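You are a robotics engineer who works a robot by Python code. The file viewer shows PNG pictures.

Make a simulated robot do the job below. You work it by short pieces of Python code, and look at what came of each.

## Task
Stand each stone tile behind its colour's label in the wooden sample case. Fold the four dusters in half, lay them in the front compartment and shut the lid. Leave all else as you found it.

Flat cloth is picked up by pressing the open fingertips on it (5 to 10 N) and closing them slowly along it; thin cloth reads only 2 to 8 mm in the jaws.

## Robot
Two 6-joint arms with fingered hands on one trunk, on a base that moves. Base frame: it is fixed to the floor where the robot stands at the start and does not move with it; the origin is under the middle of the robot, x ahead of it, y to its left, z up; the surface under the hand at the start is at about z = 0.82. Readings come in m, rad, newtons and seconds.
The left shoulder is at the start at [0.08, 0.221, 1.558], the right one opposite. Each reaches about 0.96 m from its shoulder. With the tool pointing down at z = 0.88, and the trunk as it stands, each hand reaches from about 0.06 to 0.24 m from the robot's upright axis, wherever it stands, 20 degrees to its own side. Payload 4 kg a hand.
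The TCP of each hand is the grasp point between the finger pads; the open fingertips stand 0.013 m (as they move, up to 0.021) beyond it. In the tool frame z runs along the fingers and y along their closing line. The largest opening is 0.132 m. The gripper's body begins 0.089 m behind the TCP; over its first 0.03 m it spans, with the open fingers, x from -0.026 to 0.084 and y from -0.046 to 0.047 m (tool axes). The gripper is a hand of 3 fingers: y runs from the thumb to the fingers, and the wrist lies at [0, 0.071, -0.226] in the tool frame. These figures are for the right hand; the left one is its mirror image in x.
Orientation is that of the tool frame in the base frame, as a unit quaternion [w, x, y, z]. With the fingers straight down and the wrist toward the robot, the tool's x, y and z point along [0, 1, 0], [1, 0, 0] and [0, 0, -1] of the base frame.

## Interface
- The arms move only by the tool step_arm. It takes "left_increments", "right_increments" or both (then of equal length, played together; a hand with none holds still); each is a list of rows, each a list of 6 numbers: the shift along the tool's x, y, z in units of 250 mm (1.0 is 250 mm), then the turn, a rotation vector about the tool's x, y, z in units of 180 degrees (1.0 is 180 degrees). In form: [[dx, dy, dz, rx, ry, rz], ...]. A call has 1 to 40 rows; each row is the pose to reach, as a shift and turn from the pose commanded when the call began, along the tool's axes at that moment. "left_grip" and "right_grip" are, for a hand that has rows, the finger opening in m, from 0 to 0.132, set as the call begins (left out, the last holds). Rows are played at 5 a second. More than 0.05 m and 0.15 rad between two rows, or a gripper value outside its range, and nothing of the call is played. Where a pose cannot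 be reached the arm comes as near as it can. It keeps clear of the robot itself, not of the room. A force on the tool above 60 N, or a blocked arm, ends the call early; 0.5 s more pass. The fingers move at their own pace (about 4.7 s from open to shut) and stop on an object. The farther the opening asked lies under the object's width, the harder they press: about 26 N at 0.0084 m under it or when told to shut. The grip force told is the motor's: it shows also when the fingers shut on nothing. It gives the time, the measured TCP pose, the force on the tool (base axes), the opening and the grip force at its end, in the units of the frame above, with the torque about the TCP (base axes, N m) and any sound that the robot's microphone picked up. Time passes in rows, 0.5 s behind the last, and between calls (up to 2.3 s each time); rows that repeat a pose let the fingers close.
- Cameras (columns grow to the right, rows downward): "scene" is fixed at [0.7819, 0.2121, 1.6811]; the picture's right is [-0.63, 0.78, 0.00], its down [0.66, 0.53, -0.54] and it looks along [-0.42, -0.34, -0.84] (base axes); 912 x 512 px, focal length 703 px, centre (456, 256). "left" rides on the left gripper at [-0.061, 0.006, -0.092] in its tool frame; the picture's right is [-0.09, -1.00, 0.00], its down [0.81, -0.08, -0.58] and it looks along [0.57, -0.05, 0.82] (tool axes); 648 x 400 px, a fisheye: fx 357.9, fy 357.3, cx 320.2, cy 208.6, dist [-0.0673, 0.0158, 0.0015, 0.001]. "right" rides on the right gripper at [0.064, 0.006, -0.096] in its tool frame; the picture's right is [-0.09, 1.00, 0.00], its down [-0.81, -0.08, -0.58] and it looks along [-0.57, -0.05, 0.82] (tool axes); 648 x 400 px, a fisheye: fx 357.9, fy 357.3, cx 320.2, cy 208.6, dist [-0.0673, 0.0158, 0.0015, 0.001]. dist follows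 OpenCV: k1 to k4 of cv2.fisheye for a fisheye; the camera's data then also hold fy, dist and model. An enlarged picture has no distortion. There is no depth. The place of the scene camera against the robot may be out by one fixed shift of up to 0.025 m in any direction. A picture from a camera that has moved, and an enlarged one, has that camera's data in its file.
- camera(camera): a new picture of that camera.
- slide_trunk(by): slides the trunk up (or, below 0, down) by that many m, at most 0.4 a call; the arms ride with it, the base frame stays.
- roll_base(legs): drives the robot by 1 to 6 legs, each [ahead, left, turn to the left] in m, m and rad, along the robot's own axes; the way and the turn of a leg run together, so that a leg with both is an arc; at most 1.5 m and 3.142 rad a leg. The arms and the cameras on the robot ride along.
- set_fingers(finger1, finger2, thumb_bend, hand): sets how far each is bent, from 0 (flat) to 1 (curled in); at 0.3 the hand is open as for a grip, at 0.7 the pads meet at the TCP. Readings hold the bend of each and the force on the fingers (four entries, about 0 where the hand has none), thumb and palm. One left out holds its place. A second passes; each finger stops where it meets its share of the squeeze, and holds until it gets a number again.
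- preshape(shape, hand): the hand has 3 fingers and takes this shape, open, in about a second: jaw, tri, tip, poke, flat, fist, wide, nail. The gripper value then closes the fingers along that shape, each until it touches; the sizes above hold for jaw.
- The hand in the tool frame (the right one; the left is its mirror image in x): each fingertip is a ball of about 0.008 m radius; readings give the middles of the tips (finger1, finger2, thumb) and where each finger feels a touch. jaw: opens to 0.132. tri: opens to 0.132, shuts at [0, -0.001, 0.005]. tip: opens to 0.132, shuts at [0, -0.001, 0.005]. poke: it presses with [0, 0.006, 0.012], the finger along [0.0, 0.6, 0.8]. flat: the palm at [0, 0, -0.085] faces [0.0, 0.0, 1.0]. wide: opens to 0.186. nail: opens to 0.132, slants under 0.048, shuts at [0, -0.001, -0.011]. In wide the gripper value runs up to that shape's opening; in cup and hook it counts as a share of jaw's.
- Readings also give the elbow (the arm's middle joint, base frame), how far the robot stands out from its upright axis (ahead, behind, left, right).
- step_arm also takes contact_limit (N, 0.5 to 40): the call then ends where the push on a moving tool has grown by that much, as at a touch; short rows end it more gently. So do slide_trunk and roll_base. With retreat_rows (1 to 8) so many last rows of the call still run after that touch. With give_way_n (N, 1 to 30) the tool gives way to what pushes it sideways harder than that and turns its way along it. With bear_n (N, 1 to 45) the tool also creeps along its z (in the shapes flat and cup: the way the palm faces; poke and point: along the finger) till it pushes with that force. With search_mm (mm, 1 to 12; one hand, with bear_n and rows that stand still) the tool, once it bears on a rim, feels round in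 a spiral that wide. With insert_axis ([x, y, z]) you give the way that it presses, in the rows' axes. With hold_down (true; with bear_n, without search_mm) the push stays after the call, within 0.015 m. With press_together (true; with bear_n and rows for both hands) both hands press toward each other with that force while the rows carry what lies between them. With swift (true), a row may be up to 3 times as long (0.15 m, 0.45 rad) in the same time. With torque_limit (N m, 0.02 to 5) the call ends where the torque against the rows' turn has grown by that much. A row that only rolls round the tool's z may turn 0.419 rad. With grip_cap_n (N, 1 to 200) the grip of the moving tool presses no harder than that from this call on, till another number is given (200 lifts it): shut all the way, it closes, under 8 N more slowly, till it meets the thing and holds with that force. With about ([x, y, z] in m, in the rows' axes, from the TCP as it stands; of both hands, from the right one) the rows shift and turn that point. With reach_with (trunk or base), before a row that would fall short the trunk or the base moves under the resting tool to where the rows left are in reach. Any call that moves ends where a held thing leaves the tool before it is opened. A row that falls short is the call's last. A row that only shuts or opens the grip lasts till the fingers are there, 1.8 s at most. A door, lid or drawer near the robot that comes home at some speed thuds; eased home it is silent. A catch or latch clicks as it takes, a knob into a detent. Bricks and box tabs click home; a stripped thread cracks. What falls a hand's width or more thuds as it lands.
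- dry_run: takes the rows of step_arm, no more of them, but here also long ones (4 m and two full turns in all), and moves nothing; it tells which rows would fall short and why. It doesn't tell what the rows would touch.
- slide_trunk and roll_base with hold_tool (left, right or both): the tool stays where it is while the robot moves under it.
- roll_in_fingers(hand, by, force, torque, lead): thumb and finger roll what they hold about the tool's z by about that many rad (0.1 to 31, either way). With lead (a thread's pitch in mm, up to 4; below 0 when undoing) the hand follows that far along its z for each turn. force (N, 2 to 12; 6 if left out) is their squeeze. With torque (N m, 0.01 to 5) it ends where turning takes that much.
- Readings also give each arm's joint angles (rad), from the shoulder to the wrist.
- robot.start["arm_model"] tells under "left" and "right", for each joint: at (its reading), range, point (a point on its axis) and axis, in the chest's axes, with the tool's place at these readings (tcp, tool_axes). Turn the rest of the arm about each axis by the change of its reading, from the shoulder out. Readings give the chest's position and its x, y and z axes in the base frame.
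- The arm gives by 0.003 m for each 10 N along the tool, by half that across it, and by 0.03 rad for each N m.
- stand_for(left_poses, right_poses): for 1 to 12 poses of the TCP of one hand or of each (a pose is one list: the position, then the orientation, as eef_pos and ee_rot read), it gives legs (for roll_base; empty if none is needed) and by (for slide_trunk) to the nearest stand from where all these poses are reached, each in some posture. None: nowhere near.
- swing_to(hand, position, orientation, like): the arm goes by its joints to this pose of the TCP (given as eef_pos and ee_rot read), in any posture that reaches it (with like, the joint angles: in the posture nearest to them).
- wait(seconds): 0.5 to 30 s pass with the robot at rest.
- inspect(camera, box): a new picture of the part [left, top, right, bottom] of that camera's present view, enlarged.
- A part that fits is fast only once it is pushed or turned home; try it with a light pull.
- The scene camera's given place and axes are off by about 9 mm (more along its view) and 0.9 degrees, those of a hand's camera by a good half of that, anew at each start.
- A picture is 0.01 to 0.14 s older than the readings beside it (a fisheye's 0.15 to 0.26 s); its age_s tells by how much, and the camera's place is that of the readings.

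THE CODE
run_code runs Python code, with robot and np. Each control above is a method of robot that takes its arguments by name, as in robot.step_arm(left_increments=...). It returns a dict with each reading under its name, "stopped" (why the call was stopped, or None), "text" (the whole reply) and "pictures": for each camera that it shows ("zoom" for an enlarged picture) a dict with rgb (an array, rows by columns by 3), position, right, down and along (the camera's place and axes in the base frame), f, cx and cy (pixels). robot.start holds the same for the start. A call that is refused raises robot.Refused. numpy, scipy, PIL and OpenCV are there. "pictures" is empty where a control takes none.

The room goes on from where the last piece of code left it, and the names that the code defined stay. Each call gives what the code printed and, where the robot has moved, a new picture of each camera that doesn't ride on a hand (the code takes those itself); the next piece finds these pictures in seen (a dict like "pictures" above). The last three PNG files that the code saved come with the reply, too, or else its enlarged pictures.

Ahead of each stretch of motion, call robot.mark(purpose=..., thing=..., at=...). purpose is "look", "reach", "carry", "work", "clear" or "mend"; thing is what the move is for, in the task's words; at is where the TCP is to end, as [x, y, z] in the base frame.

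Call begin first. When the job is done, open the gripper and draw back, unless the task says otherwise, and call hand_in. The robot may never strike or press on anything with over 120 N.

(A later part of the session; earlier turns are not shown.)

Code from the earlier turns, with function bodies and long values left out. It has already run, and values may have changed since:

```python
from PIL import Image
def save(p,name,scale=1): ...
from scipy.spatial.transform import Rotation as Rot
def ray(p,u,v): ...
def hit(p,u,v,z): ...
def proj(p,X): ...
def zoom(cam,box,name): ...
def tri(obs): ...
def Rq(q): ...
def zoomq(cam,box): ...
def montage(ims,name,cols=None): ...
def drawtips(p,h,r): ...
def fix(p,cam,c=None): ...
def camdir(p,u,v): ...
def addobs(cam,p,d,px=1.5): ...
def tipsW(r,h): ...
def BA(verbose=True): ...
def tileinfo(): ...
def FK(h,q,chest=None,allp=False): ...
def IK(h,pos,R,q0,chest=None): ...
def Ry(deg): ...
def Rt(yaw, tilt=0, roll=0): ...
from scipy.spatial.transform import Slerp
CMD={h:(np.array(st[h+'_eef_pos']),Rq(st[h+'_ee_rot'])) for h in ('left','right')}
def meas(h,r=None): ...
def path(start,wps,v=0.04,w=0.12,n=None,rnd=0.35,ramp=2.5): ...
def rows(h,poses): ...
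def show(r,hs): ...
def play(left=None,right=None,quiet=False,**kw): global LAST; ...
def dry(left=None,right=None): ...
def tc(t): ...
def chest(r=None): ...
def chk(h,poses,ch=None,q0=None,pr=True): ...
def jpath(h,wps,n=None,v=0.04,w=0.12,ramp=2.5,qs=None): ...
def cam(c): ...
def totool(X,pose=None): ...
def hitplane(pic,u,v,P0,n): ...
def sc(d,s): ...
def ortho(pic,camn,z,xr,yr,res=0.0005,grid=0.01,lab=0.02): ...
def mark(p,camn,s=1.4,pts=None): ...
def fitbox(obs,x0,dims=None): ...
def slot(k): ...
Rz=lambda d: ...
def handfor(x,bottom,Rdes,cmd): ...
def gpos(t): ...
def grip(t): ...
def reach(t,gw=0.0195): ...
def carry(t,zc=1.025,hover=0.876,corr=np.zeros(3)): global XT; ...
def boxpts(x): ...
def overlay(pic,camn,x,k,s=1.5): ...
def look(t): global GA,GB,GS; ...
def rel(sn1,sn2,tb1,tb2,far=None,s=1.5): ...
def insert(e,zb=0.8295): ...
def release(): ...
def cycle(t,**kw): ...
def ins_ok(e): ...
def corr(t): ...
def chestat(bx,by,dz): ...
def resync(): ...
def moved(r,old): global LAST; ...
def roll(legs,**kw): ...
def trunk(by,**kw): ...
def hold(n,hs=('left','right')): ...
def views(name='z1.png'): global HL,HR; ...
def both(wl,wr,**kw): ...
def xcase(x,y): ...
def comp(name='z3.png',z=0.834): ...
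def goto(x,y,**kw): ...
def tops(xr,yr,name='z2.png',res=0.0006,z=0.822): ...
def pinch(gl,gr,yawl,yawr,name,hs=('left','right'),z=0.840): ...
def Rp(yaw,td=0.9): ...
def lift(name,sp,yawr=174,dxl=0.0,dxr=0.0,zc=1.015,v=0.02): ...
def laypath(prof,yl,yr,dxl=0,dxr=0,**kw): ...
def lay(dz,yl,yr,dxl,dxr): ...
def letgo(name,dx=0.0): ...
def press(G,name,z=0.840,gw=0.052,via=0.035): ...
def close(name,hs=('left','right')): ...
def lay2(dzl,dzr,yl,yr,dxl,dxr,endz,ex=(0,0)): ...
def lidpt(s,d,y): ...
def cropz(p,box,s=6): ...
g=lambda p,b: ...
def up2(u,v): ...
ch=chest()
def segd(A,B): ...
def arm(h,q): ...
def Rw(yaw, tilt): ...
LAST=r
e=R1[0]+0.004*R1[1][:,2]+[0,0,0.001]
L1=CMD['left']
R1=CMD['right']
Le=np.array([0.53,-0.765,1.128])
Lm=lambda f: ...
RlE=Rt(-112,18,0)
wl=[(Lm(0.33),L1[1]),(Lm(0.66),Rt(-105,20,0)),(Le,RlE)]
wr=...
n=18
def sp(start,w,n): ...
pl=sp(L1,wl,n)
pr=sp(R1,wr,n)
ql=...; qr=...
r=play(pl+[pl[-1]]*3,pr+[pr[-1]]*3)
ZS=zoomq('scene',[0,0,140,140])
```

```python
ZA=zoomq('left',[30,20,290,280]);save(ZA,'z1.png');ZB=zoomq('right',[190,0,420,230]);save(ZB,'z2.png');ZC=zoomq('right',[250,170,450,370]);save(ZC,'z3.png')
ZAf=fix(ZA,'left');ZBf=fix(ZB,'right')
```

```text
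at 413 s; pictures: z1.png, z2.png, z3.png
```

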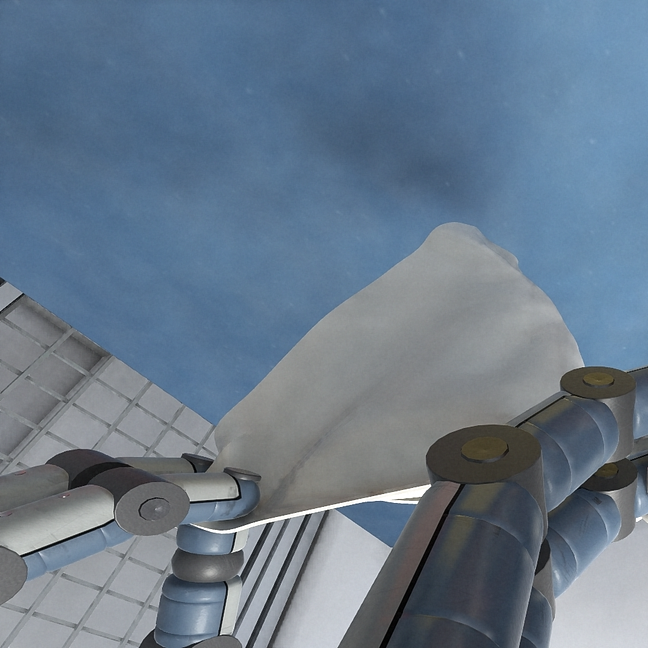

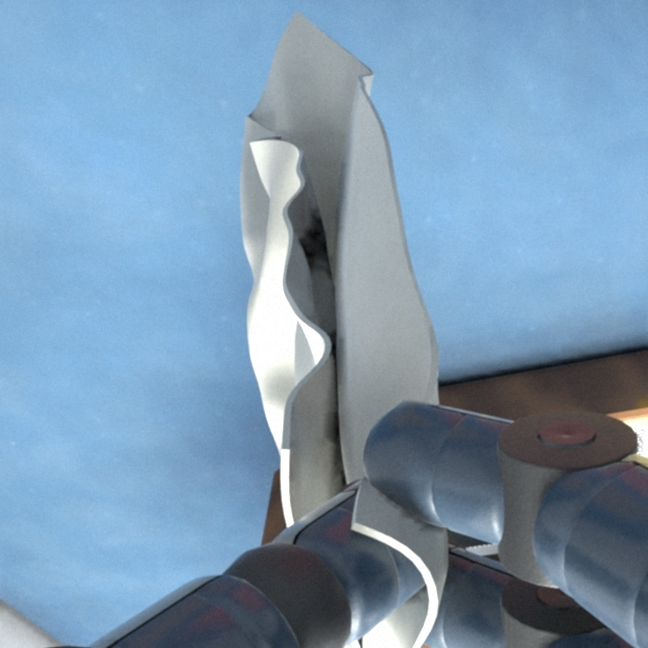

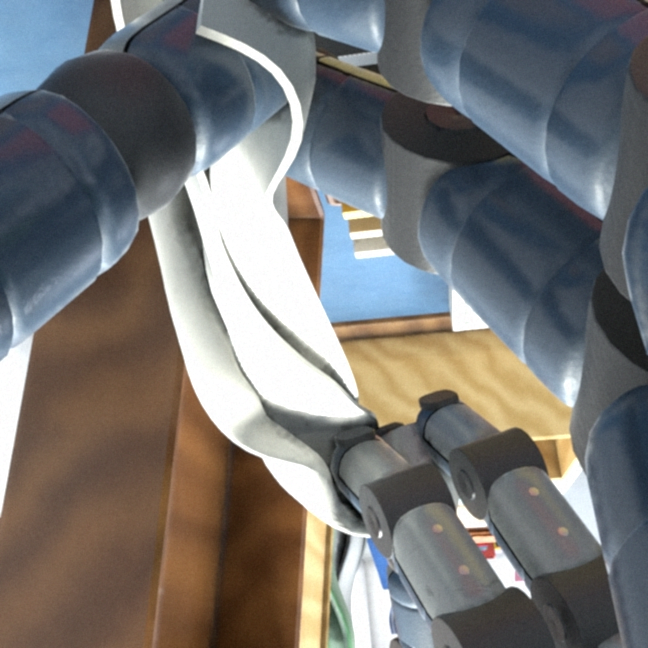

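```python
L1=CMD['left'];R1=CMD['right']
RlV=Rt(-174,0,-55);Lv=np.array([0.53,-0.725,1.01]);Re=np.array([0.53,-0.925,1.20])
a=[L1]*2+path(L1,[(L1[0]+[-0.012,0.012,0.03],L1[1])],n=4)
w=sp(a[-1],[(np.array([0.515,-0.715,1.12]),Rt(-140,8,-22)),(Lv,RlV)],12)
pl=a+w;pr=[R1]*5+path(R1,[(Re,Rw(170,32))],n=10)
ql=np.array(LAST['left_joint angles']);qr=np.array(LAST['right_joint angles'])
for i,(a_,Ra) in enumerate(pl):
    b,Rb=pr[min(i,len(pr)-1)];ql,e1=IK('left',a_,Ra,ql,ch);qr,e2=IK('right',b,Rb,qr,ch)
print(ql.round(2),qr.round(2));d=dry(pl,pr)
```

```text
[ 0.22  0.14  0.    1.59  0.9  -1.15 -3.02] [-0.12  0.33  0.    2.12  0.2  -1.6  -2.54]
every row is in reach
left fingertips at the last pose, as now bent (base frame): [[0.524, -0.725, 0.997], [0.528, -0.736, 1.018], [0.533, -0.728, 1.008]]
right fingertips at the last pose, as now bent (base frame): [[0.526, -0.931, 1.19], [0.528, -0.911, 1.201], [0.533, -0.923, 1.198]]
at 413 s; pictures: scene
```

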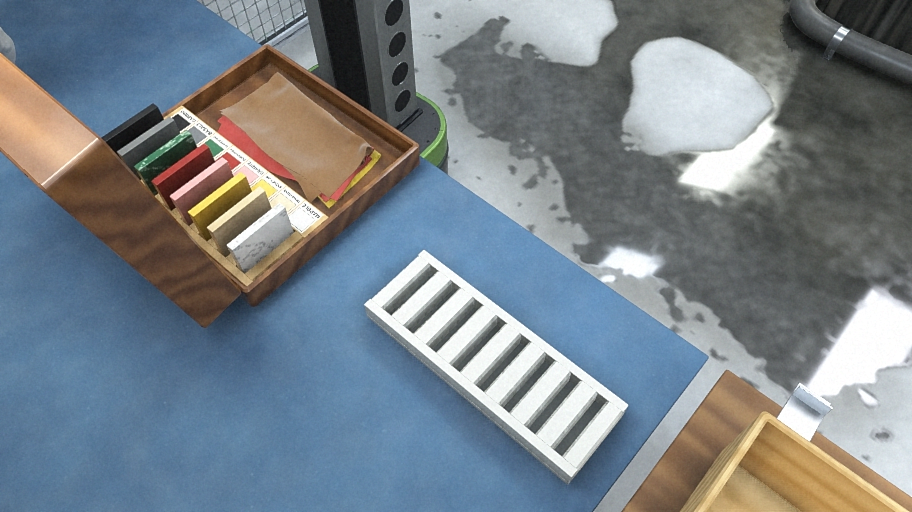

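```python
robot.mark(purpose='mend',thing='white duster, left corner let go to untwist',at=[float(v) for v in Lv])
r=play(left=a,left_grip=0.045)
print(r['right_grip_force']);views()
```

```text
left t 415.4 pos [ 0.5185 -0.7531  1.1581] dpos [ 0.5 -0.1  0.1] drot [-0.2  0.1  0.1] F [1.7, -2.1, -1.1] M [0.18, 0.03, 0.21] w 0.0451 gf 0.0 q [-0.442, 0.316, 0.0, 2.044, -0.902, -1.925, -1.929]
TEXT ["left joints allow a turn about the tool's z of: [1.222, 0.0]"]
25.5
at 417 s; pictures: scene, z1.png
```

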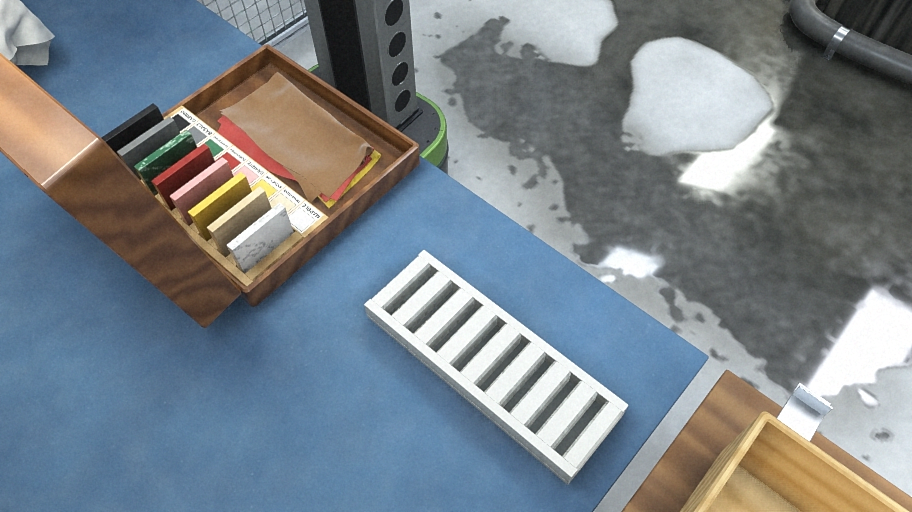

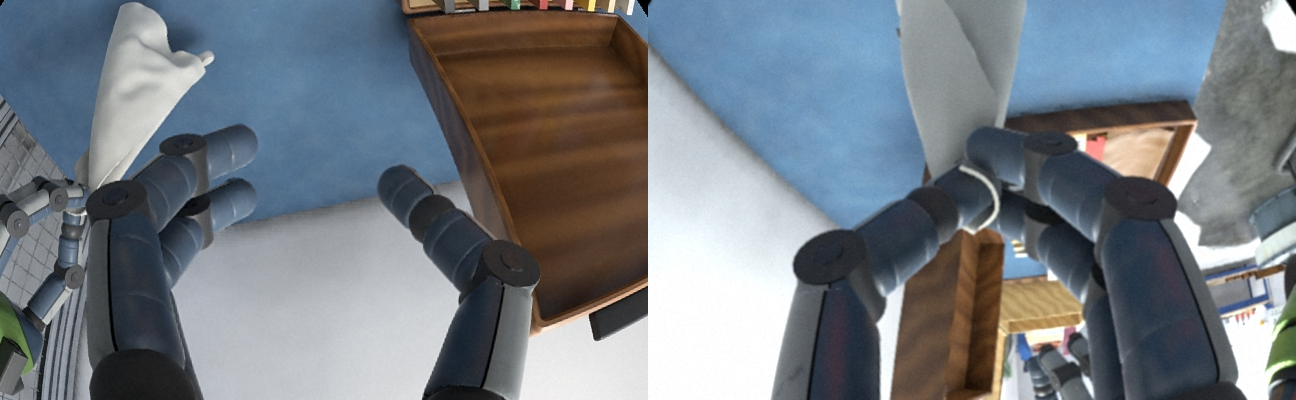

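```python
L1=CMD['left'];R1=CMD['right'];RlV=Rt(-166,0,-55)
pl=sp(L1,[(np.array([0.515,-0.715,1.11]),Rt(-138,8,-24)),(Lv,RlV)],12);pr=path(R1,[(Re,Rw(170,32))],n=9)
d=dry(pl,pr);assert 'every row is in reach' in d['text']
robot.mark(purpose='reach',thing='second corner of the white duster',at=[0.53,-0.87,0.98])
r=play(pl,pr,left_grip=0.06)
views();ZA=zoomq('left',[170,80,490,400])
Image.fromarray(np.ascontiguousarray(np.asarray(ZA['rgb'])[::-1,::-1])).resize((972,972),Image.LANCZOS).save('z2.png')
ZS=zoomq('scene',[0,0,140,140]);save(ZS,'z3.png')
```

```text
every row is in reach
left fingertips at the last pose, as now bent (base frame): [[0.498, -0.727, 1.004], [0.503, -0.74, 1.023], [0.561, -0.724, 1.002]]
right fingertips at the last pose, as now bent (base frame): [[0.526, -0.931, 1.19], [0.528, -0.911, 1.201], [0.533, -0.923, 1.198]]
left t 423.1 pos [ 0.5302 -0.7244  1.0104] dpos [0.2 0.6 0.4] drot [-0.3 -0.1  0.1] F [0.7, -1.7, -1.5] M [-0.13, -0.14, -0.06] w 0.0597 gf 0.0 q [0.209, 0.127, 0.0, 1.632, 0.798, -1.178, -2.85]
right t 423.1 pos [ 0.53   -0.9238  1.2   ] dpos [0.  1.2 0. ] drot [-0.3  0.1  0.1] F [0.5, -0.8, 0.1] M [0.08, 0.18, 0.05] w 0.0 gf 25.9 q [-0.129, 0.321, 0.0, 2.142, 0.192, -1.616, -2.536]
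TEXT ["left joints allow a turn about the tool's z of: [0.0, -1.571]", "right joints allow a turn about the tool's z of: [0.698, -0.524]"]
at 423 s; pictures: scene, z1.png, z2.png, z3.png
```

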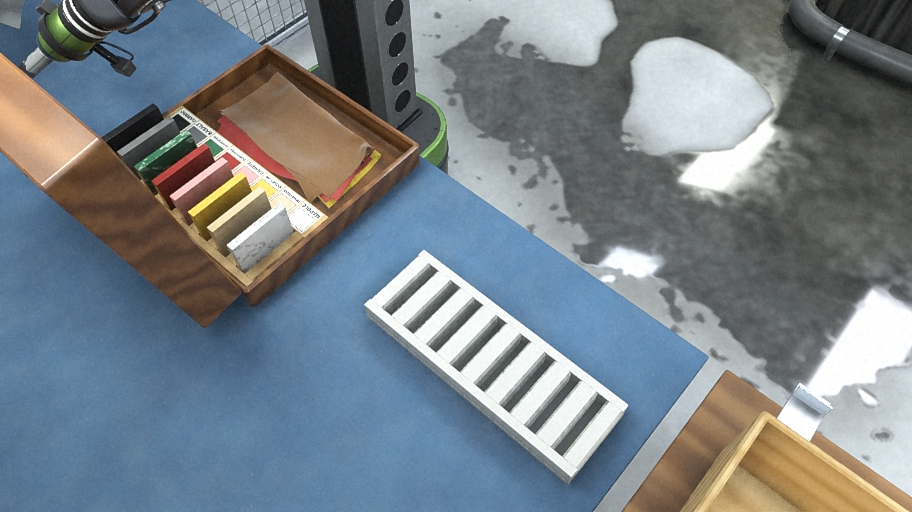

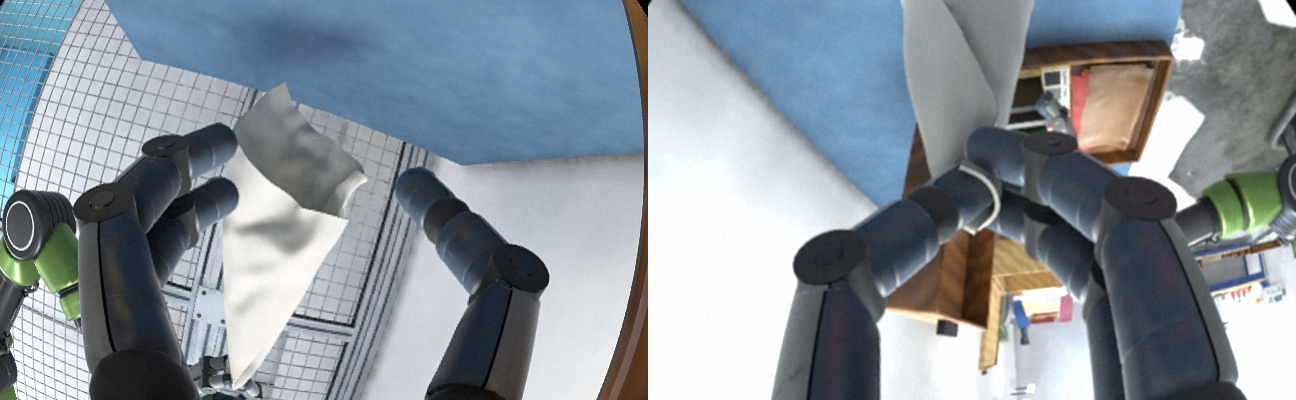

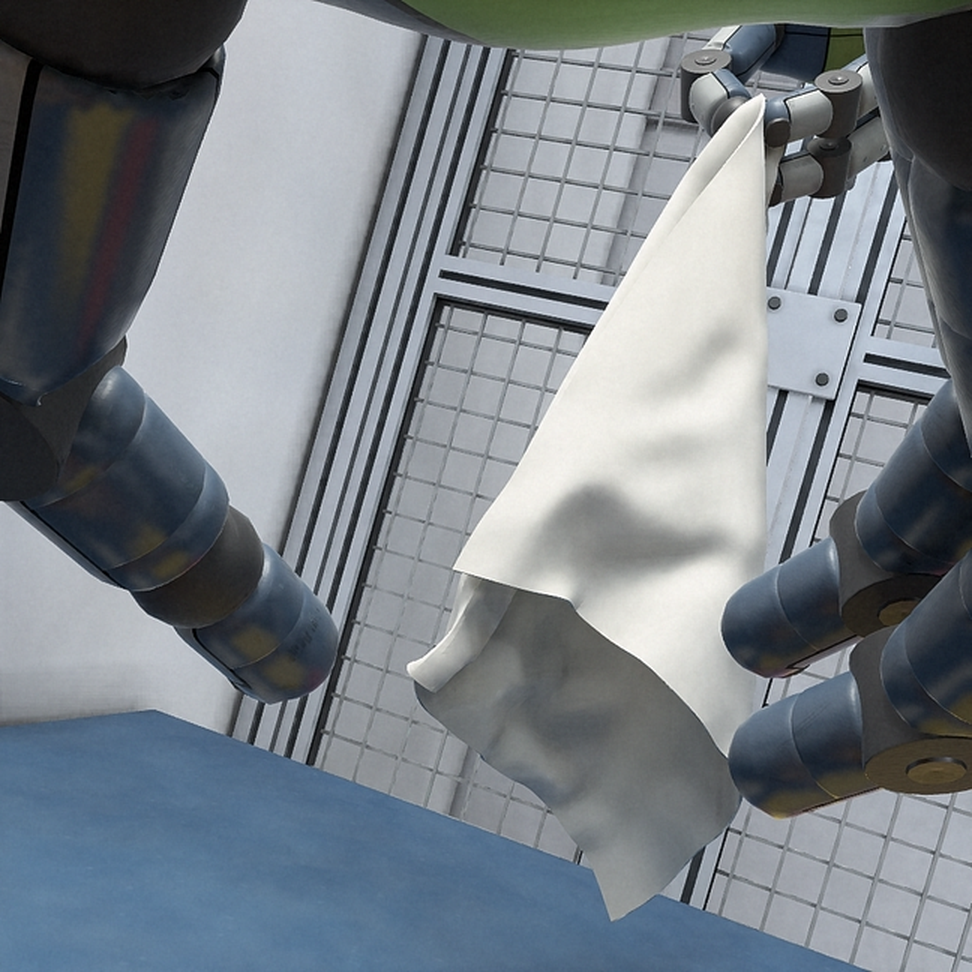

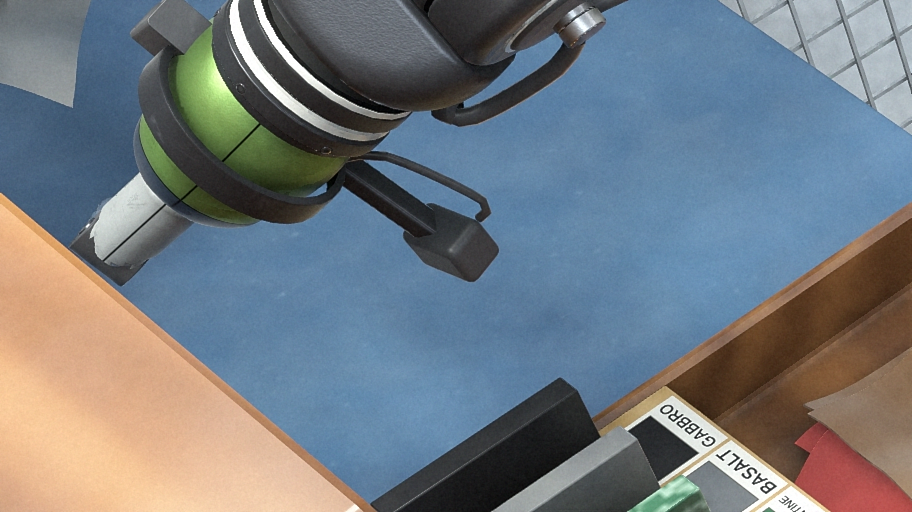

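```python
ZAf=fix(ZA,'left');ZSf=fix(ZS,'scene');P=meas('right')[0]
for nm,uv in dict(NL=(455,570),NR=(612,920),FRa=(410,668),FRb=(435,690)).items():
    X,res=tri([(ZAf,*up2(*uv)),(ZSf,73,107)]);print(nm,X.round(3),res,np.linalg.norm(X-P).round(3),[hitplane(ZAf,*up2(*uv),[0,y,0],np.array([0,1.,0])).round(3) for y in (-0.86,-0.90,-0.94)])
ch=chest()
for p in ([0.50,-0.90,1.20],[0.48,-0.86,1.20],[0.45,-0.88,1.22]):
  for t in (0,20,35):
    for f in (-15,0,15):
        best=None;q=np.array(LAST['right_joint angles'])
        for yaw in range(170,270,5):
            q,err=IK('right',np.array(p),Rot.from_euler('y',-f,degrees=True).as_matrix()@Rw(yaw,t),q,ch)
            if err>1e-3 or abs(q[6])>2.97 or abs(q[5])>1.98: 
                if best: break
                else: continue
            best=(yaw,q.round(2))
        print(p,t,f,best)
```

```text
NL [ 0.554 -0.764  1.02 ] [2.7, 2.7] 0.241 [array([ 0.584, -0.86 ,  1.017]), array([ 0.595, -0.9  ,  1.016]), array([ 0.607, -0.94 ,  1.016])]
NR [ 0.507 -0.95   0.898] [0.3, 0.3] 0.304 [array([ 0.507, -0.86 ,  0.93 ]), array([ 0.507, -0.9  ,  0.915]), array([ 0.507, -0.94 ,  0.901])]
FRa [ 0.555 -0.777  1.004] [11.1, 11.1] 0.246 [array([ 0.589, -0.86 ,  0.983]), array([ 0.601, -0.9  ,  0.978]), array([ 0.614, -0.94 ,  0.972])]
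FRb [ 0.552 -0.788  0.998] [9.9, 9.9] 0.244 [array([ 0.579, -0.86 ,  0.979]), array([ 0.59 , -0.9  ,  0.973]), array([ 0.601, -0.94 ,  0.966])]
[0.5, -0.9, 1.2] 0 -15 None
[0.5, -0.9, 1.2] 0 0 (185, array([-0.42,  0.44,  0.  ,  2.07, -0.22, -1.83, -2.94]))
[0.5, -0.9, 1.2] 0 15 (185, array([-0.48,  0.29,  0.  ,  2.22, -0.33, -1.59, -2.93]))
[0.5, -0.9, 1.2] 20 -15 (205, array([-0.16,  0.54,  0.  ,  1.83,  0.51, -1.92, -2.92]))
[0.5, -0.9, 1.2] 20 0 (200, array([-0.19,  0.42,  0.  ,  2.05,  0.37, -1.77, -2.96]))
[0.5, -0.9, 1.2] 20 15 (190, array([-0.25,  0.24,  0.  ,  2.25,  0.17, -1.51, -2.91]))
[0.5, -0.9, 1.2] 35 -15 (215, array([-0.06,  0.56,  0.  ,  1.67,  0.85, -1.87, -2.93]))
[0.5, -0.9, 1.2] 35 0 (205, array([-0.07,  0.41,  0.  ,  1.95,  0.7 , -1.71, -2.93]))
[0.5, -0.9, 1.2] 35 15 (195, array([-0.1 ,  0.24,  0.  ,  2.18,  0.56, -1.46, -2.95]))
[0.48, -0.86, 1.2] 0 -15 None
[0.48, -0.86, 1.2] 0 0 (190, array([-0.51,  0.44,  0.  ,  2.07, -0.22, -1.84, -2.94]))
[0.48, -0.86, 1.2] 0 15 (190, array([-0.58,  0.29,  0.  ,  2.21, -0.36, -1.6 , -2.94]))
[0.48, -0.86, 1.2] 20 -15 (215, array([-0.23,  0.55,  0.  ,  1.81,  0.59, -1.92, -2.97]))
[0.48, -0.86, 1.2] 20 0 (205, array([-0.28,  0.41,  0.  ,  2.06,  0.37, -1.77, -2.95]))
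[0.48, -0.86, 1.2] 20 15 (195, array([-0.36,  0.25,  0.  ,  2.26,  0.14, -1.52, -2.91]))
[0.48, -0.86, 1.2] 35 -15 (220, array([-0.14,  0.54,  0.  ,  1.68,  0.87, -1.86, -2.92]))
[0.48, -0.86, 1.2] 35 0 (210, array([-0.16,  0.41,  0.  ,  1.96,  0.7 , -1.71, -2.93]))
[0.48, -0.86, 1.2] 35 15 (200, array([-0.2 ,  0.24,  0.  ,  2.19,  0.53, -1.47, -2.94]))
[0.45, -0.88, 1.22] 0 -15 None
[0.45, -0.88, 1.22] 0 0 (190, array([-0.5 ,  0.42,  0.  ,  2.2 , -0.23, -1.94, -2.97]))
[0.45, -0.88, 1.22] 0 15 (185, array([-0.6 ,  0.27,  0.  ,  2.33, -0.43, -1.71, -2.91]))
[0.45, -0.88, 1.22] 20 -15 None
[0.45, -0.88, 1.22] 20 0 (205, array([-0.26,  0.39,  0.  ,  2.19,  0.4 , -1.87, -2.93]))
[0.45, -0.88, 1.22] 20 15 (195, array([-0.33,  0.22,  0.  ,  2.38,  0.16, -1.63, -2.91]))
[0.45, -0.88, 1.22] 35 -15 (230, array([-0.12,  0.55,  0.  ,  1.72,  1.01, -1.98, -2.96]))
[0.45, -0.88, 1.22] 35 0 (215, array([-0.12,  0.41,  0.  ,  2.04,  0.79, -1.83, -2.93]))
[0.45, -0.88, 1.22] 35 15 (200, array([-0.16,  0.21,  0.  ,  2.31,  0.56, -1.57, -2.92]))
at 423 s; pictures: none, as the robot has not moved
```

```python
def Lw(yaw,tilt): return Ry(yaw)@Rot.from_euler('y',tilt,degrees=True).as_matrix()
print(Lw(180,55).round(2),Rt(180,0,-55).round(2))
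for p in ([0.495,-0.81,1.02],[0.50,-0.83,1.05]):
  for t in (35,45,55,65):
    best=None;q=np.array(LAST['left_joint angles'])
    for yaw in range(200,130,-3):
        q,err=IK('left',np.array(p),Lw(yaw,t),q,ch)
        if err>1e-3 or abs(q[6])>2.97: break
        best=(yaw,q.round(2))
    print(p,t,best)
for p in ([0.48,-0.88,1.20],[0.48,-0.90,1.23]):
  for t in (35,45,55):
    best=None;q=np.array(LAST['right_joint angles'])
    for yaw in range(170,270,3):
        q,err=IK('right',np.array(p),Rw(yaw,t),q,ch)
        if err>1e-3 or abs(q[6])>2.97: break
        best=(yaw,q.round(2))
    print(p,t,best)
```

```text
[[-0.   -1.   -0.  ]
 [-0.57  0.   -0.82]
 [ 0.82  0.   -0.57]] [[-0.   -1.    0.  ]
 [-0.57  0.   -0.82]
 [ 0.82 -0.   -0.57]]
[0.495, -0.81, 1.02] 35 (173, array([-0.09,  0.08,  0.  ,  1.83,  0.52, -1.19, -2.96]))
[0.495, -0.81, 1.02] 45 (176, array([-0.02,  0.05,  0.  ,  1.79,  0.7 , -1.11, -2.96]))
[0.495, -0.81, 1.02] 55 (182, array([ 0.03, -0.  ,  0.  ,  1.77,  0.84, -0.99, -2.95]))
[0.495, -0.81, 1.02] 65 (191, array([ 0.04, -0.09,  0.  ,  1.76,  0.98, -0.8 , -2.92]))
[0.5, -0.83, 1.05] 35 (170, array([-0.13,  0.14,  0.  ,  1.85,  0.52, -1.26, -2.93]))
[0.5, -0.83, 1.05] 45 (170, array([-0.05,  0.13,  0.  ,  1.79,  0.72, -1.21, -2.97]))
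[0.5, -0.83, 1.05] 55 (176, array([-0.01,  0.07,  0.  ,  1.77,  0.85, -1.09, -2.93]))
[0.5, -0.83, 1.05] 65 (182, array([ 0.03,  0.01,  0.  ,  1.75,  1.01, -0.96, -2.93]))
[0.48, -0.88, 1.2] 35 (209, array([-0.12,  0.4 ,  0.  ,  1.98,  0.72, -1.73, -2.94]))
[0.48, -0.88, 1.2] 45 (215, array([-0.06,  0.42,  0.  ,  1.85,  0.94, -1.72, -2.97]))
[0.48, -0.88, 1.2] 55 (218, array([-0.02,  0.44,  0.  ,  1.72,  1.11, -1.7 , -2.97]))
[0.48, -0.9, 1.23] 35 (212, array([-0.07,  0.46,  0.  ,  1.98,  0.79, -1.82, -2.94]))
[0.48, -0.9, 1.23] 45 (218, array([-0.02,  0.49,  0.  ,  1.84,  1.  , -1.81, -2.95]))
[0.48, -0.9, 1.23] 55 (221, array([ 0.01,  0.5 ,  0.  ,  1.72,  1.16, -1.79, -2.95]))
at 423 s; pictures: none, as the robot has not moved
```

```python
L1=CMD['left'];R1=CMD['right']
Re=np.array([0.49,-0.91,1.225]);Lp=np.array([0.505,-0.76,1.062])
pl,pr=both([(Lp,Lw(180,45))],[(Re,Rw(211,40))],w=0.08,v=0.02)
d=dry(pl,pr);assert 'every row is in reach' in d['text']
robot.mark(purpose='reach',thing='second corner of the white duster',at=[0.505,-0.845,1.05])
r=play(pl,pr)
r=robot.wait(seconds=0.5);LAST=r
views();ZC=zoomq('left',[170,80,490,400])
Image.fromarray(np.ascontiguousarray(np.asarray(ZC['rgb'])[::-1,::-1])).resize((972,972),Image.LANCZOS).save('z2.png')
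ZS=zoomq('scene',[0,0,140,140]);save(ZS,'z3.png')
```

```text
every row is in reach
left fingertips at the last pose, as now bent (base frame): [[0.467, -0.755, 1.05], [0.467, -0.772, 1.067], [0.544, -0.763, 1.06]]
right fingertips at the last pose, as now bent (base frame): [[0.49, -0.916, 1.214], [0.48, -0.9, 1.228], [0.491, -0.906, 1.223]]
left t 425.8 pos [ 0.5056 -0.7591  1.0623] dpos [0.6 0.9 0.3] drot [-0.2  0.1  0.1] F [1.2, -1.7, -2.2] M [-0.14, -0.09, -0.11] w 0.0597 gf 0.1 q [0.098, 0.072, 0.0, 1.906, 0.693, -1.239, -2.913]
right t 425.8 pos [ 0.4898 -0.9091  1.225 ] dpos [-0.2  0.9  0. ] drot [-0.3  0.1 -0. ] F [0.9, -1.1, 0.4] M [0.07, 0.21, 0.05] w 0.0 gf 26.2 q [-0.023, 0.456, 0.0, 1.941, 0.864, -1.791, -2.92]
TEXT ["left joints allow a turn about the tool's z of: [0.0, -1.396]", "right joints allow a turn about the tool's z of: [0.698, 0.0]"]
at 429 s; pictures: scene, z1.png, z2.png, z3.png
```

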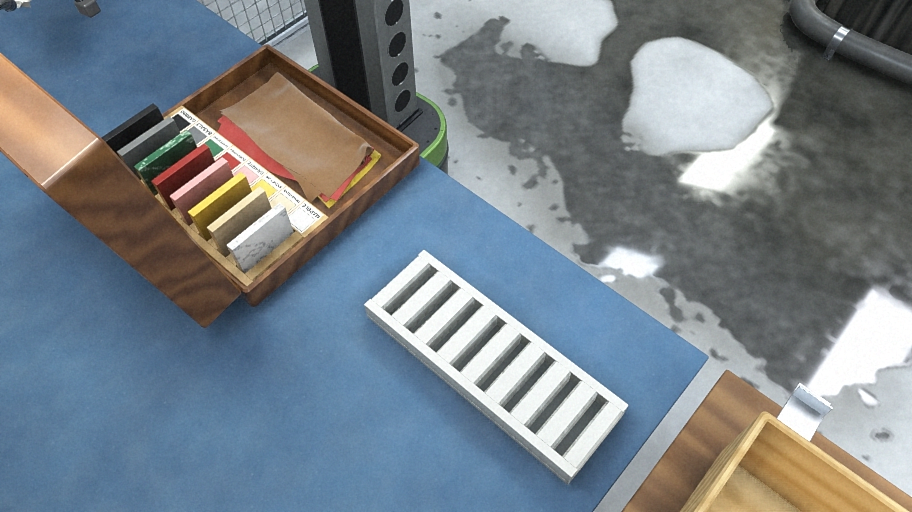

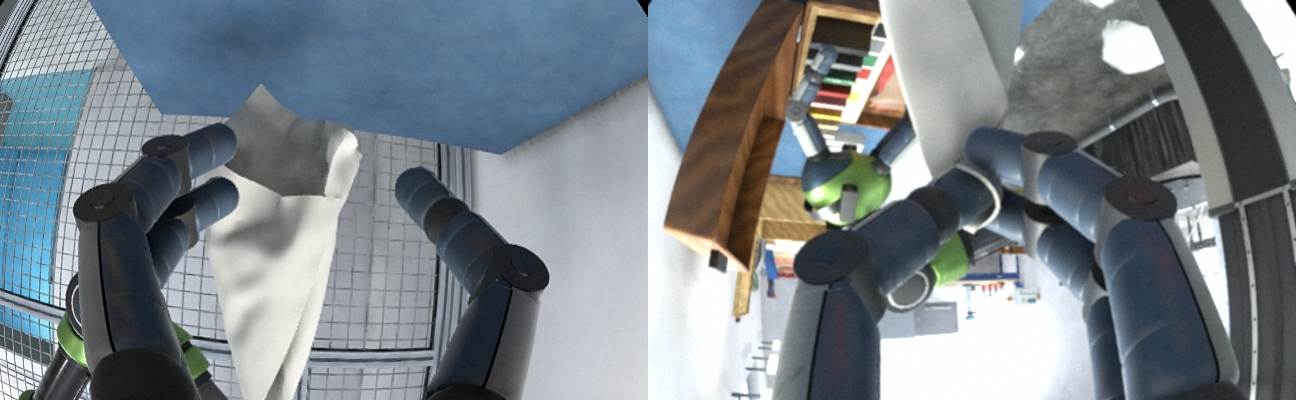

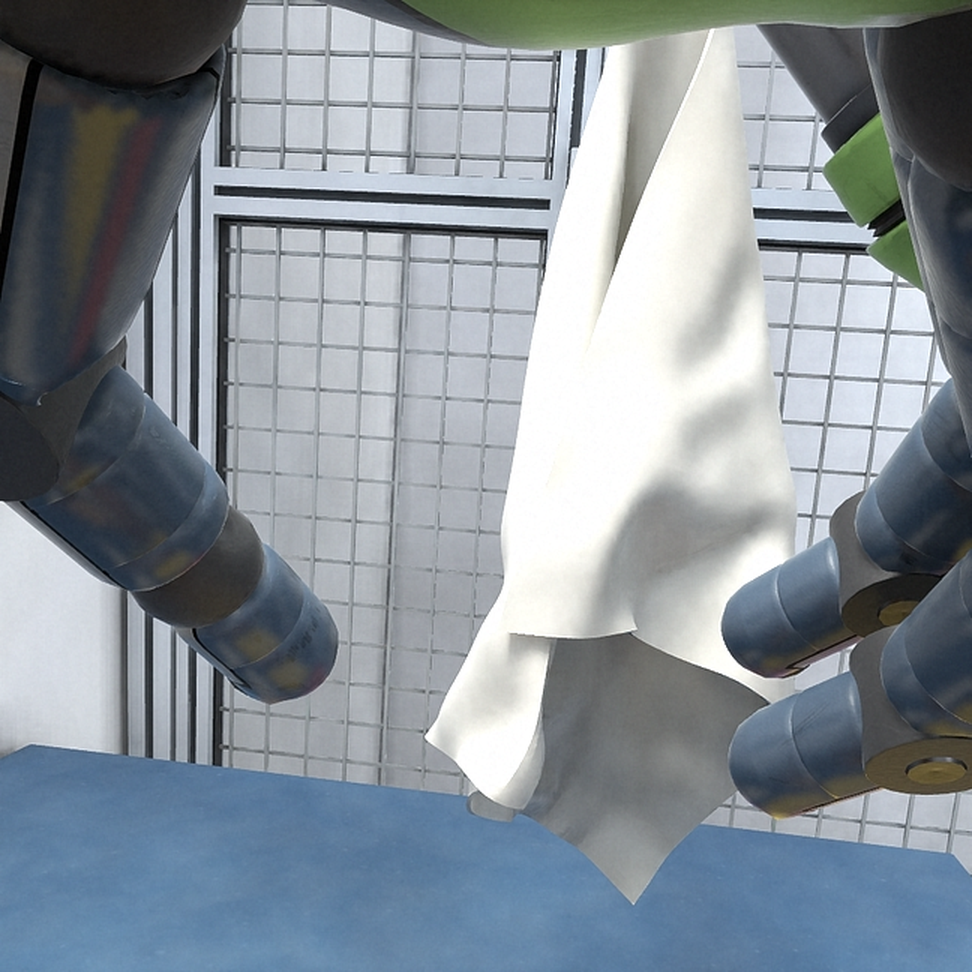

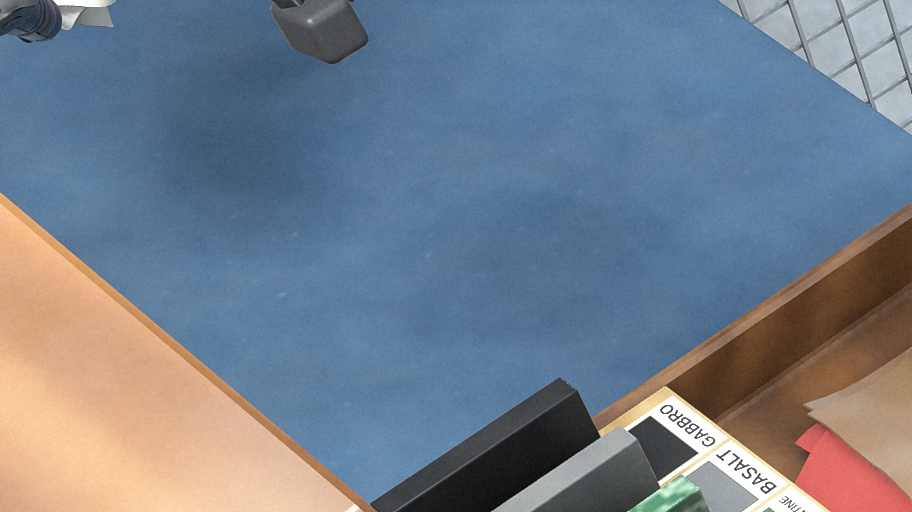

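```python
ZCf=fix(ZC,'left');P2=meas('right')[0]
def movedpic(p,ang,P,P2):
    R=Rz(ang);q=dict(p)
    q['position']=R@(np.array(p['position'])-P)+P2
    for k in ('right','down','along'): q[k]=R@np.array(p[k])
    return q
for ang in (25,33,41,49):
    Am=movedpic(ZAf,ang,P,P2)
    print(ang,[(nm,tri([(Am,*up2(*a_)),(ZCf,*up2(*b_))])[0].round(3),tri([(Am,*up2(*a_)),(ZCf,*up2(*b_))])[1][0]) for nm,a_,b_ in (('NL',(455,570),(510,633)),('kink',(572,602),(636,630)),('NR',(612,920),(634,904)),('FR',(408,666),(425,737)))])
ZSf=fix(ZS,'scene');print(tri([(ZCf,*up2(634,904)),(ZSf,113,27)]))
```

```text
25 [('NL', array([ 0.515, -0.834,  1.045]), 3.4), ('kink', array([ 0.484, -0.856,  1.045]), 2.5), ('NR', array([ 0.47 , -0.922,  0.933]), 1.6), ('FR', array([ 0.537, -0.851,  1.009]), 5.3)]
33 [('NL', array([ 0.515, -0.84 ,  1.044]), 2.8), ('kink', array([ 0.483, -0.865,  1.044]), 1.7), ('NR', array([ 0.47 , -0.921,  0.934]), 1.1), ('FR', array([ 0.537, -0.852,  1.008]), 5.8)]
41 [('NL', array([ 0.515, -0.844,  1.044]), 2.5), ('kink', array([ 0.482, -0.871,  1.043]), 1.1), ('NR', array([ 0.47 , -0.921,  0.934]), 0.5), ('FR', array([ 0.537, -0.851,  1.008]), 6.6)]
49 [('NL', array([ 0.515, -0.845,  1.044]), 2.4), ('kink', array([ 0.482, -0.875,  1.043]), 0.6), ('NR', array([ 0.47 , -0.921,  0.935]), 0.1), ('FR', array([ 0.536, -0.849,  1.008]), 7.6)]
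(array([ 0.46310769, -0.98479176,  0.8988418 ]), [0.4, 0.4])
at 429 s; pictures: none, as the robot has not moved
```

```python
L1=CMD['left']
pl=path(L1,[(np.array([0.526,-0.80,1.058]),Lw(176,43))],v=0.015)
d=dry(pl);assert 'every row is in reach' in d['text']
r=play(pl,left_grip=0.036)
views();ZE=zoomq('left',[200,60,440,300])
Image.fromarray(np.ascontiguousarray(np.asarray(ZE['rgb'])[::-1,::-1])).resize((972,972),Image.LANCZOS).save('z2.png')
```

```text
every row is in reach
left fingertips at the last pose, as now bent (base frame): [[0.489, -0.792, 1.047], [0.487, -0.81, 1.063], [0.565, -0.806, 1.056]]
left t 430.7 pos [ 0.5261 -0.7995  1.0589] dpos [0.1 0.5 0.9] drot [-0.4  0.3 -0. ] F [0.8, -1.8, -1.5] M [-0.07, -0.08, -0.06] w 0.0367 gf 0.2 q [-0.005, 0.148, 0.0, 1.813, 0.651, -1.218, -2.909]
TEXT ["left joints allow a turn about the tool's z of: [0.0, -1.571]"]
at 431 s; pictures: scene, z1.png, z2.png
```

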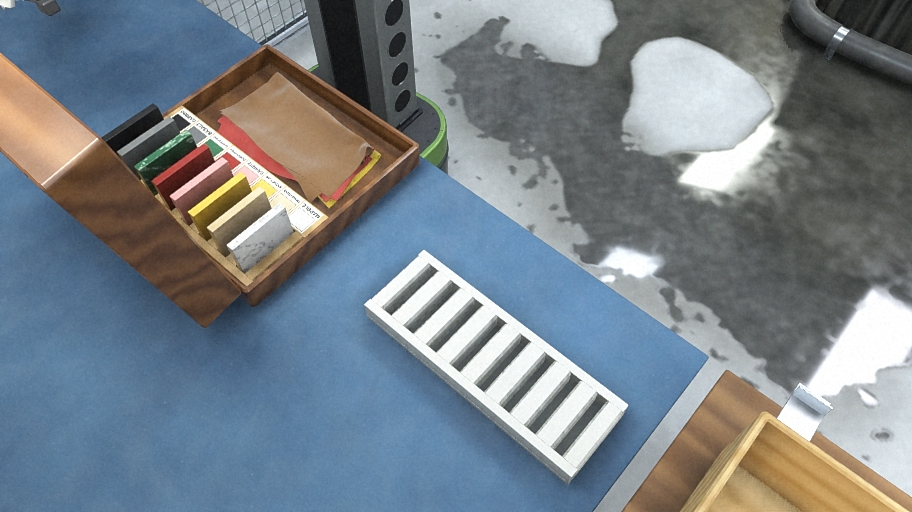

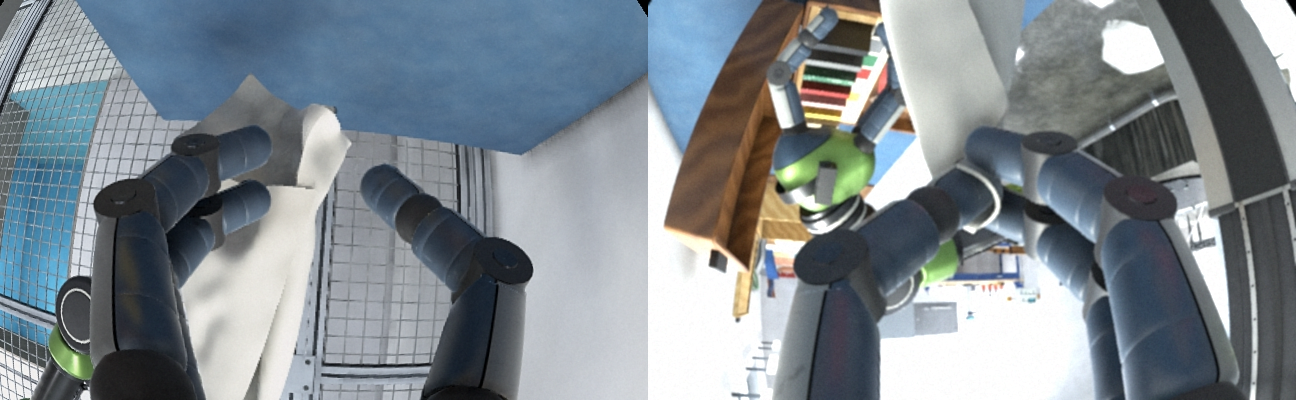

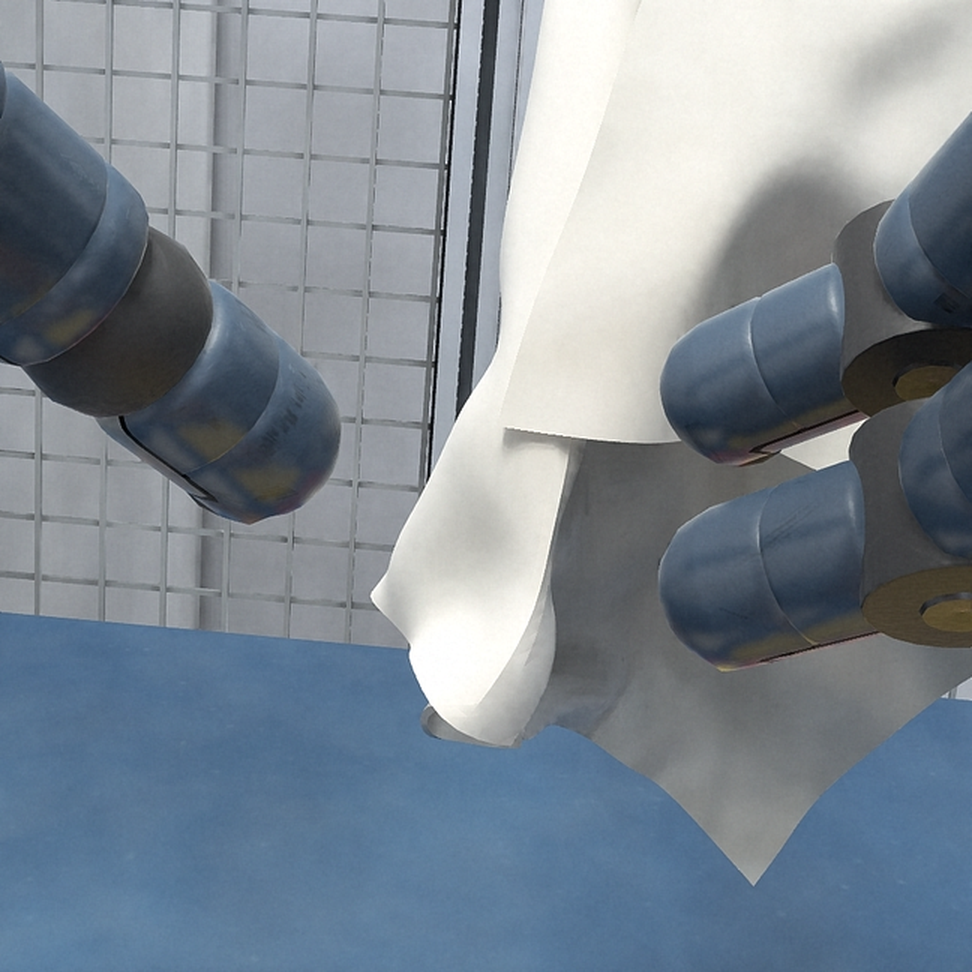

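```python
ZEf=fix(ZE,'left')
for nm,a_,b_ in (('NL',(510,633),(503,428)),('NR',(634,904),(754,885)),('FRtip',(425,737),(371,597)),('FRlow',(520,808),(478,735)),('sil',(501,590),(497,350)),('back',(469,803),(422,720))):
    X,res=tri([(ZCf,*up2(*a_)),(ZEf,*up2(*b_))]);print(nm,X.round(4),res,np.linalg.norm(X-P2).round(3))
print(tipsW(LAST,'left').round(3))
```

```text
NL [ 0.5215 -0.9343  1.0255] [0.6, 0.6] 0.204
NR [ 0.4739 -0.877   0.9599] [0.8, 0.8] 0.268
FRtip [ 0.5467 -0.9191  0.9911] [1.0, 1.0] 0.241
FRlow [ 0.5179 -0.952   0.9493] [5.1, 5.1] 0.281
sil [ 0.5245 -0.9228  1.0435] [0.2, 0.2] 0.185
back [ 0.5335 -0.9357  0.9586] [1.8, 1.8] 0.271
[[ 0.501 -0.793  1.048]
 [ 0.5   -0.81   1.063]
 [ 0.553 -0.805  1.055]]
at 431 s; pictures: none, as the robot has not moved
```

```python
ZF=zoomq('left',[200,60,440,300]);r=robot.wait(seconds=0.7);LAST=r;ZG=zoomq('left',[200,60,440,300])
im=np.stack([np.asarray(z['rgb'])[::-1,::-1].mean(2) for z in (ZE,ZF,ZG)],2).astype(np.uint8)
Image.fromarray(np.ascontiguousarray(im)).resize((972,972),Image.LANCZOS).save('z1.png')
for z in (ZCf,ZEf): print(np.round(z['position'],4),np.round(z['along'],3),z['f'],z.get('age_s'))
ZS=zoomq('scene',[0,0,60,40]);save(ZS,'z2.png');ZR=zoomq('right',[140,0,400,130]);save(ZR,'z3.png')
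```

```text
[ 0.4998 -0.6352  1.0934] [ 0.061 -0.982 -0.178] 576.5 0.256
[ 0.5292 -0.6768  1.0938] [-0.009 -0.978 -0.207] 852.7 0.238
at 433 s; pictures: scene, z1.png, z2.png, z3.png
```

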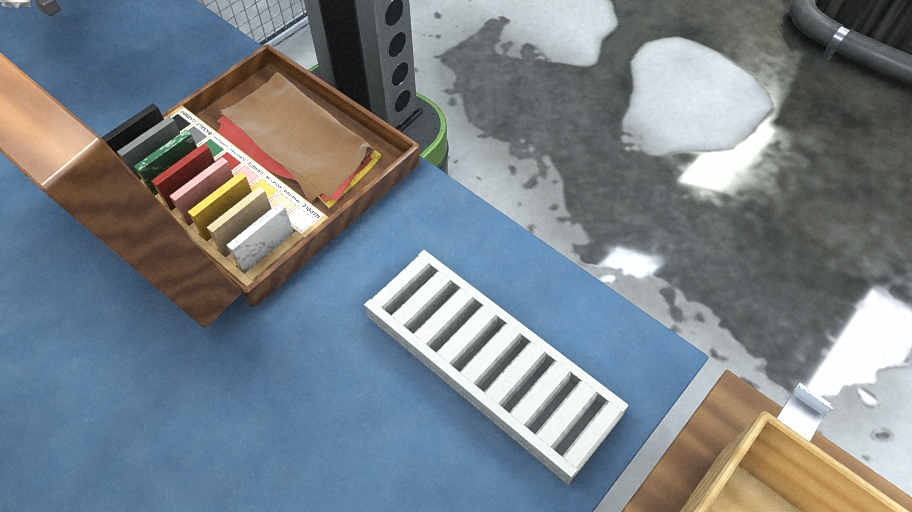

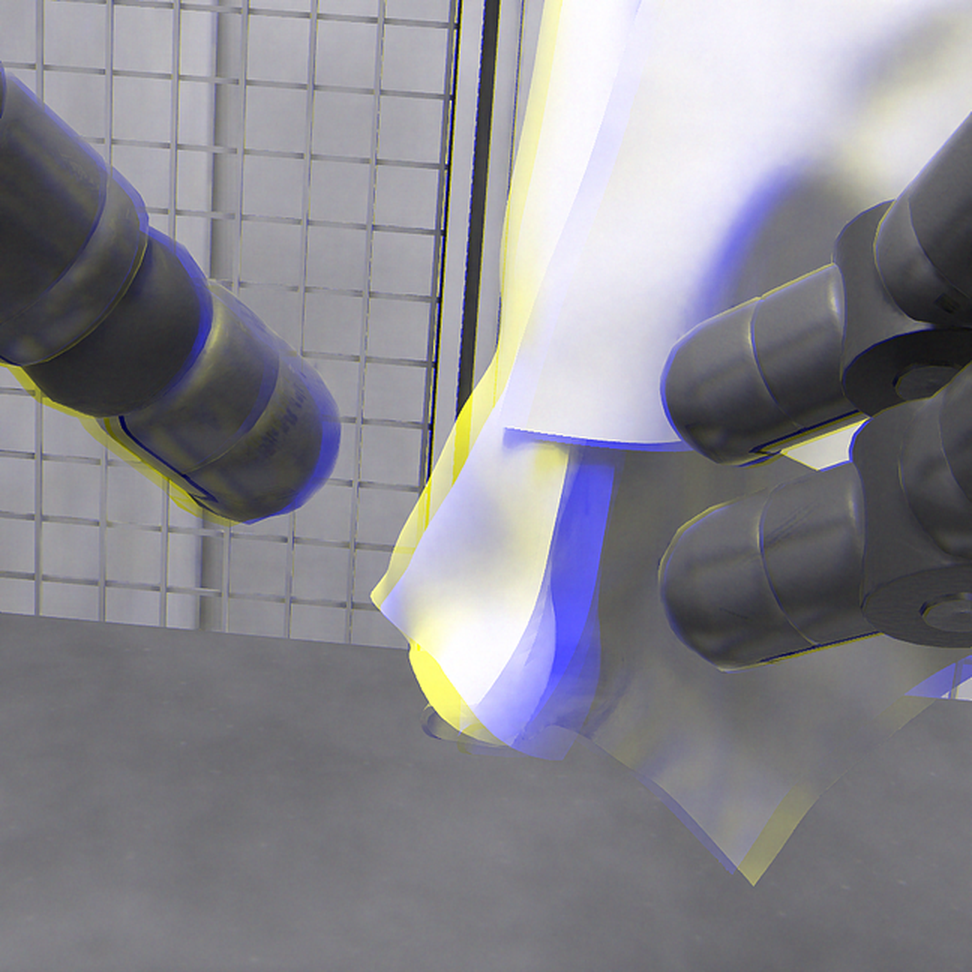

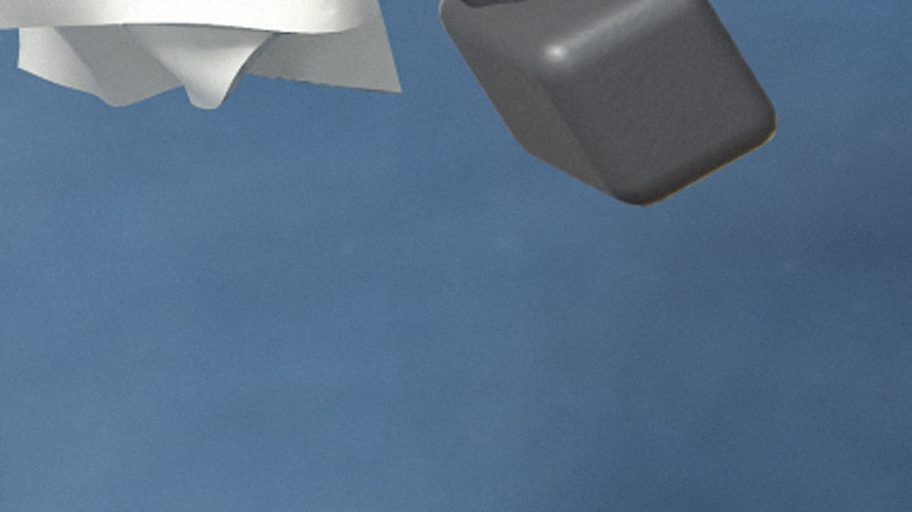

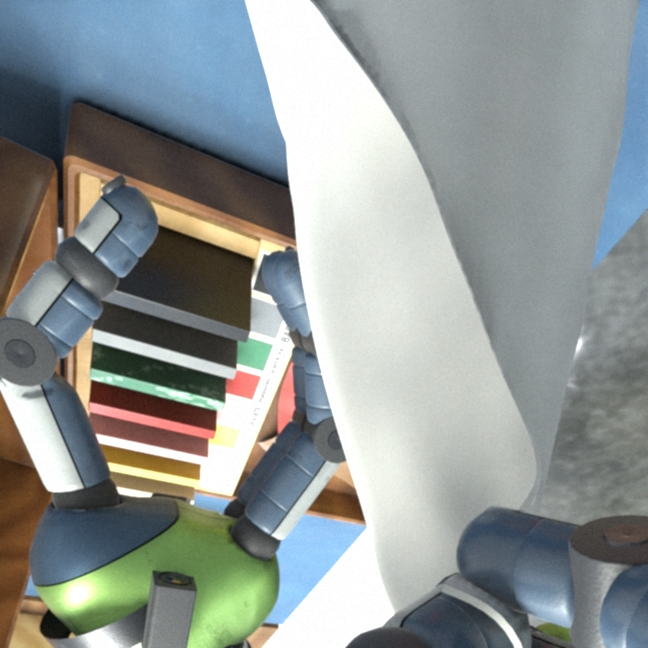

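```python
r=robot.wait(seconds=6);LAST=r
Zs=[];Ss=[]
for i in range(3):
    Zs.append(zoomq('left',[200,60,440,300]));Ss.append(zoomq('scene',[0,0,60,40]))
    if i<2: r=robot.wait(seconds=0.5);LAST=r
im=np.stack([np.asarray(z['rgb'])[::-1,::-1].mean(2) for z in Zs],2).astype(np.uint8)
Image.fromarray(np.ascontiguousarray(im)).resize((972,972),Image.LANCZOS).save('z1.png')
im=np.stack([np.asarray(z['rgb']).mean(2) for z in Ss],2).astype(np.uint8);Image.fromarray(im).save('z2.png')
```

```text
at 441 s; pictures: scene, z1.png, z2.png
```

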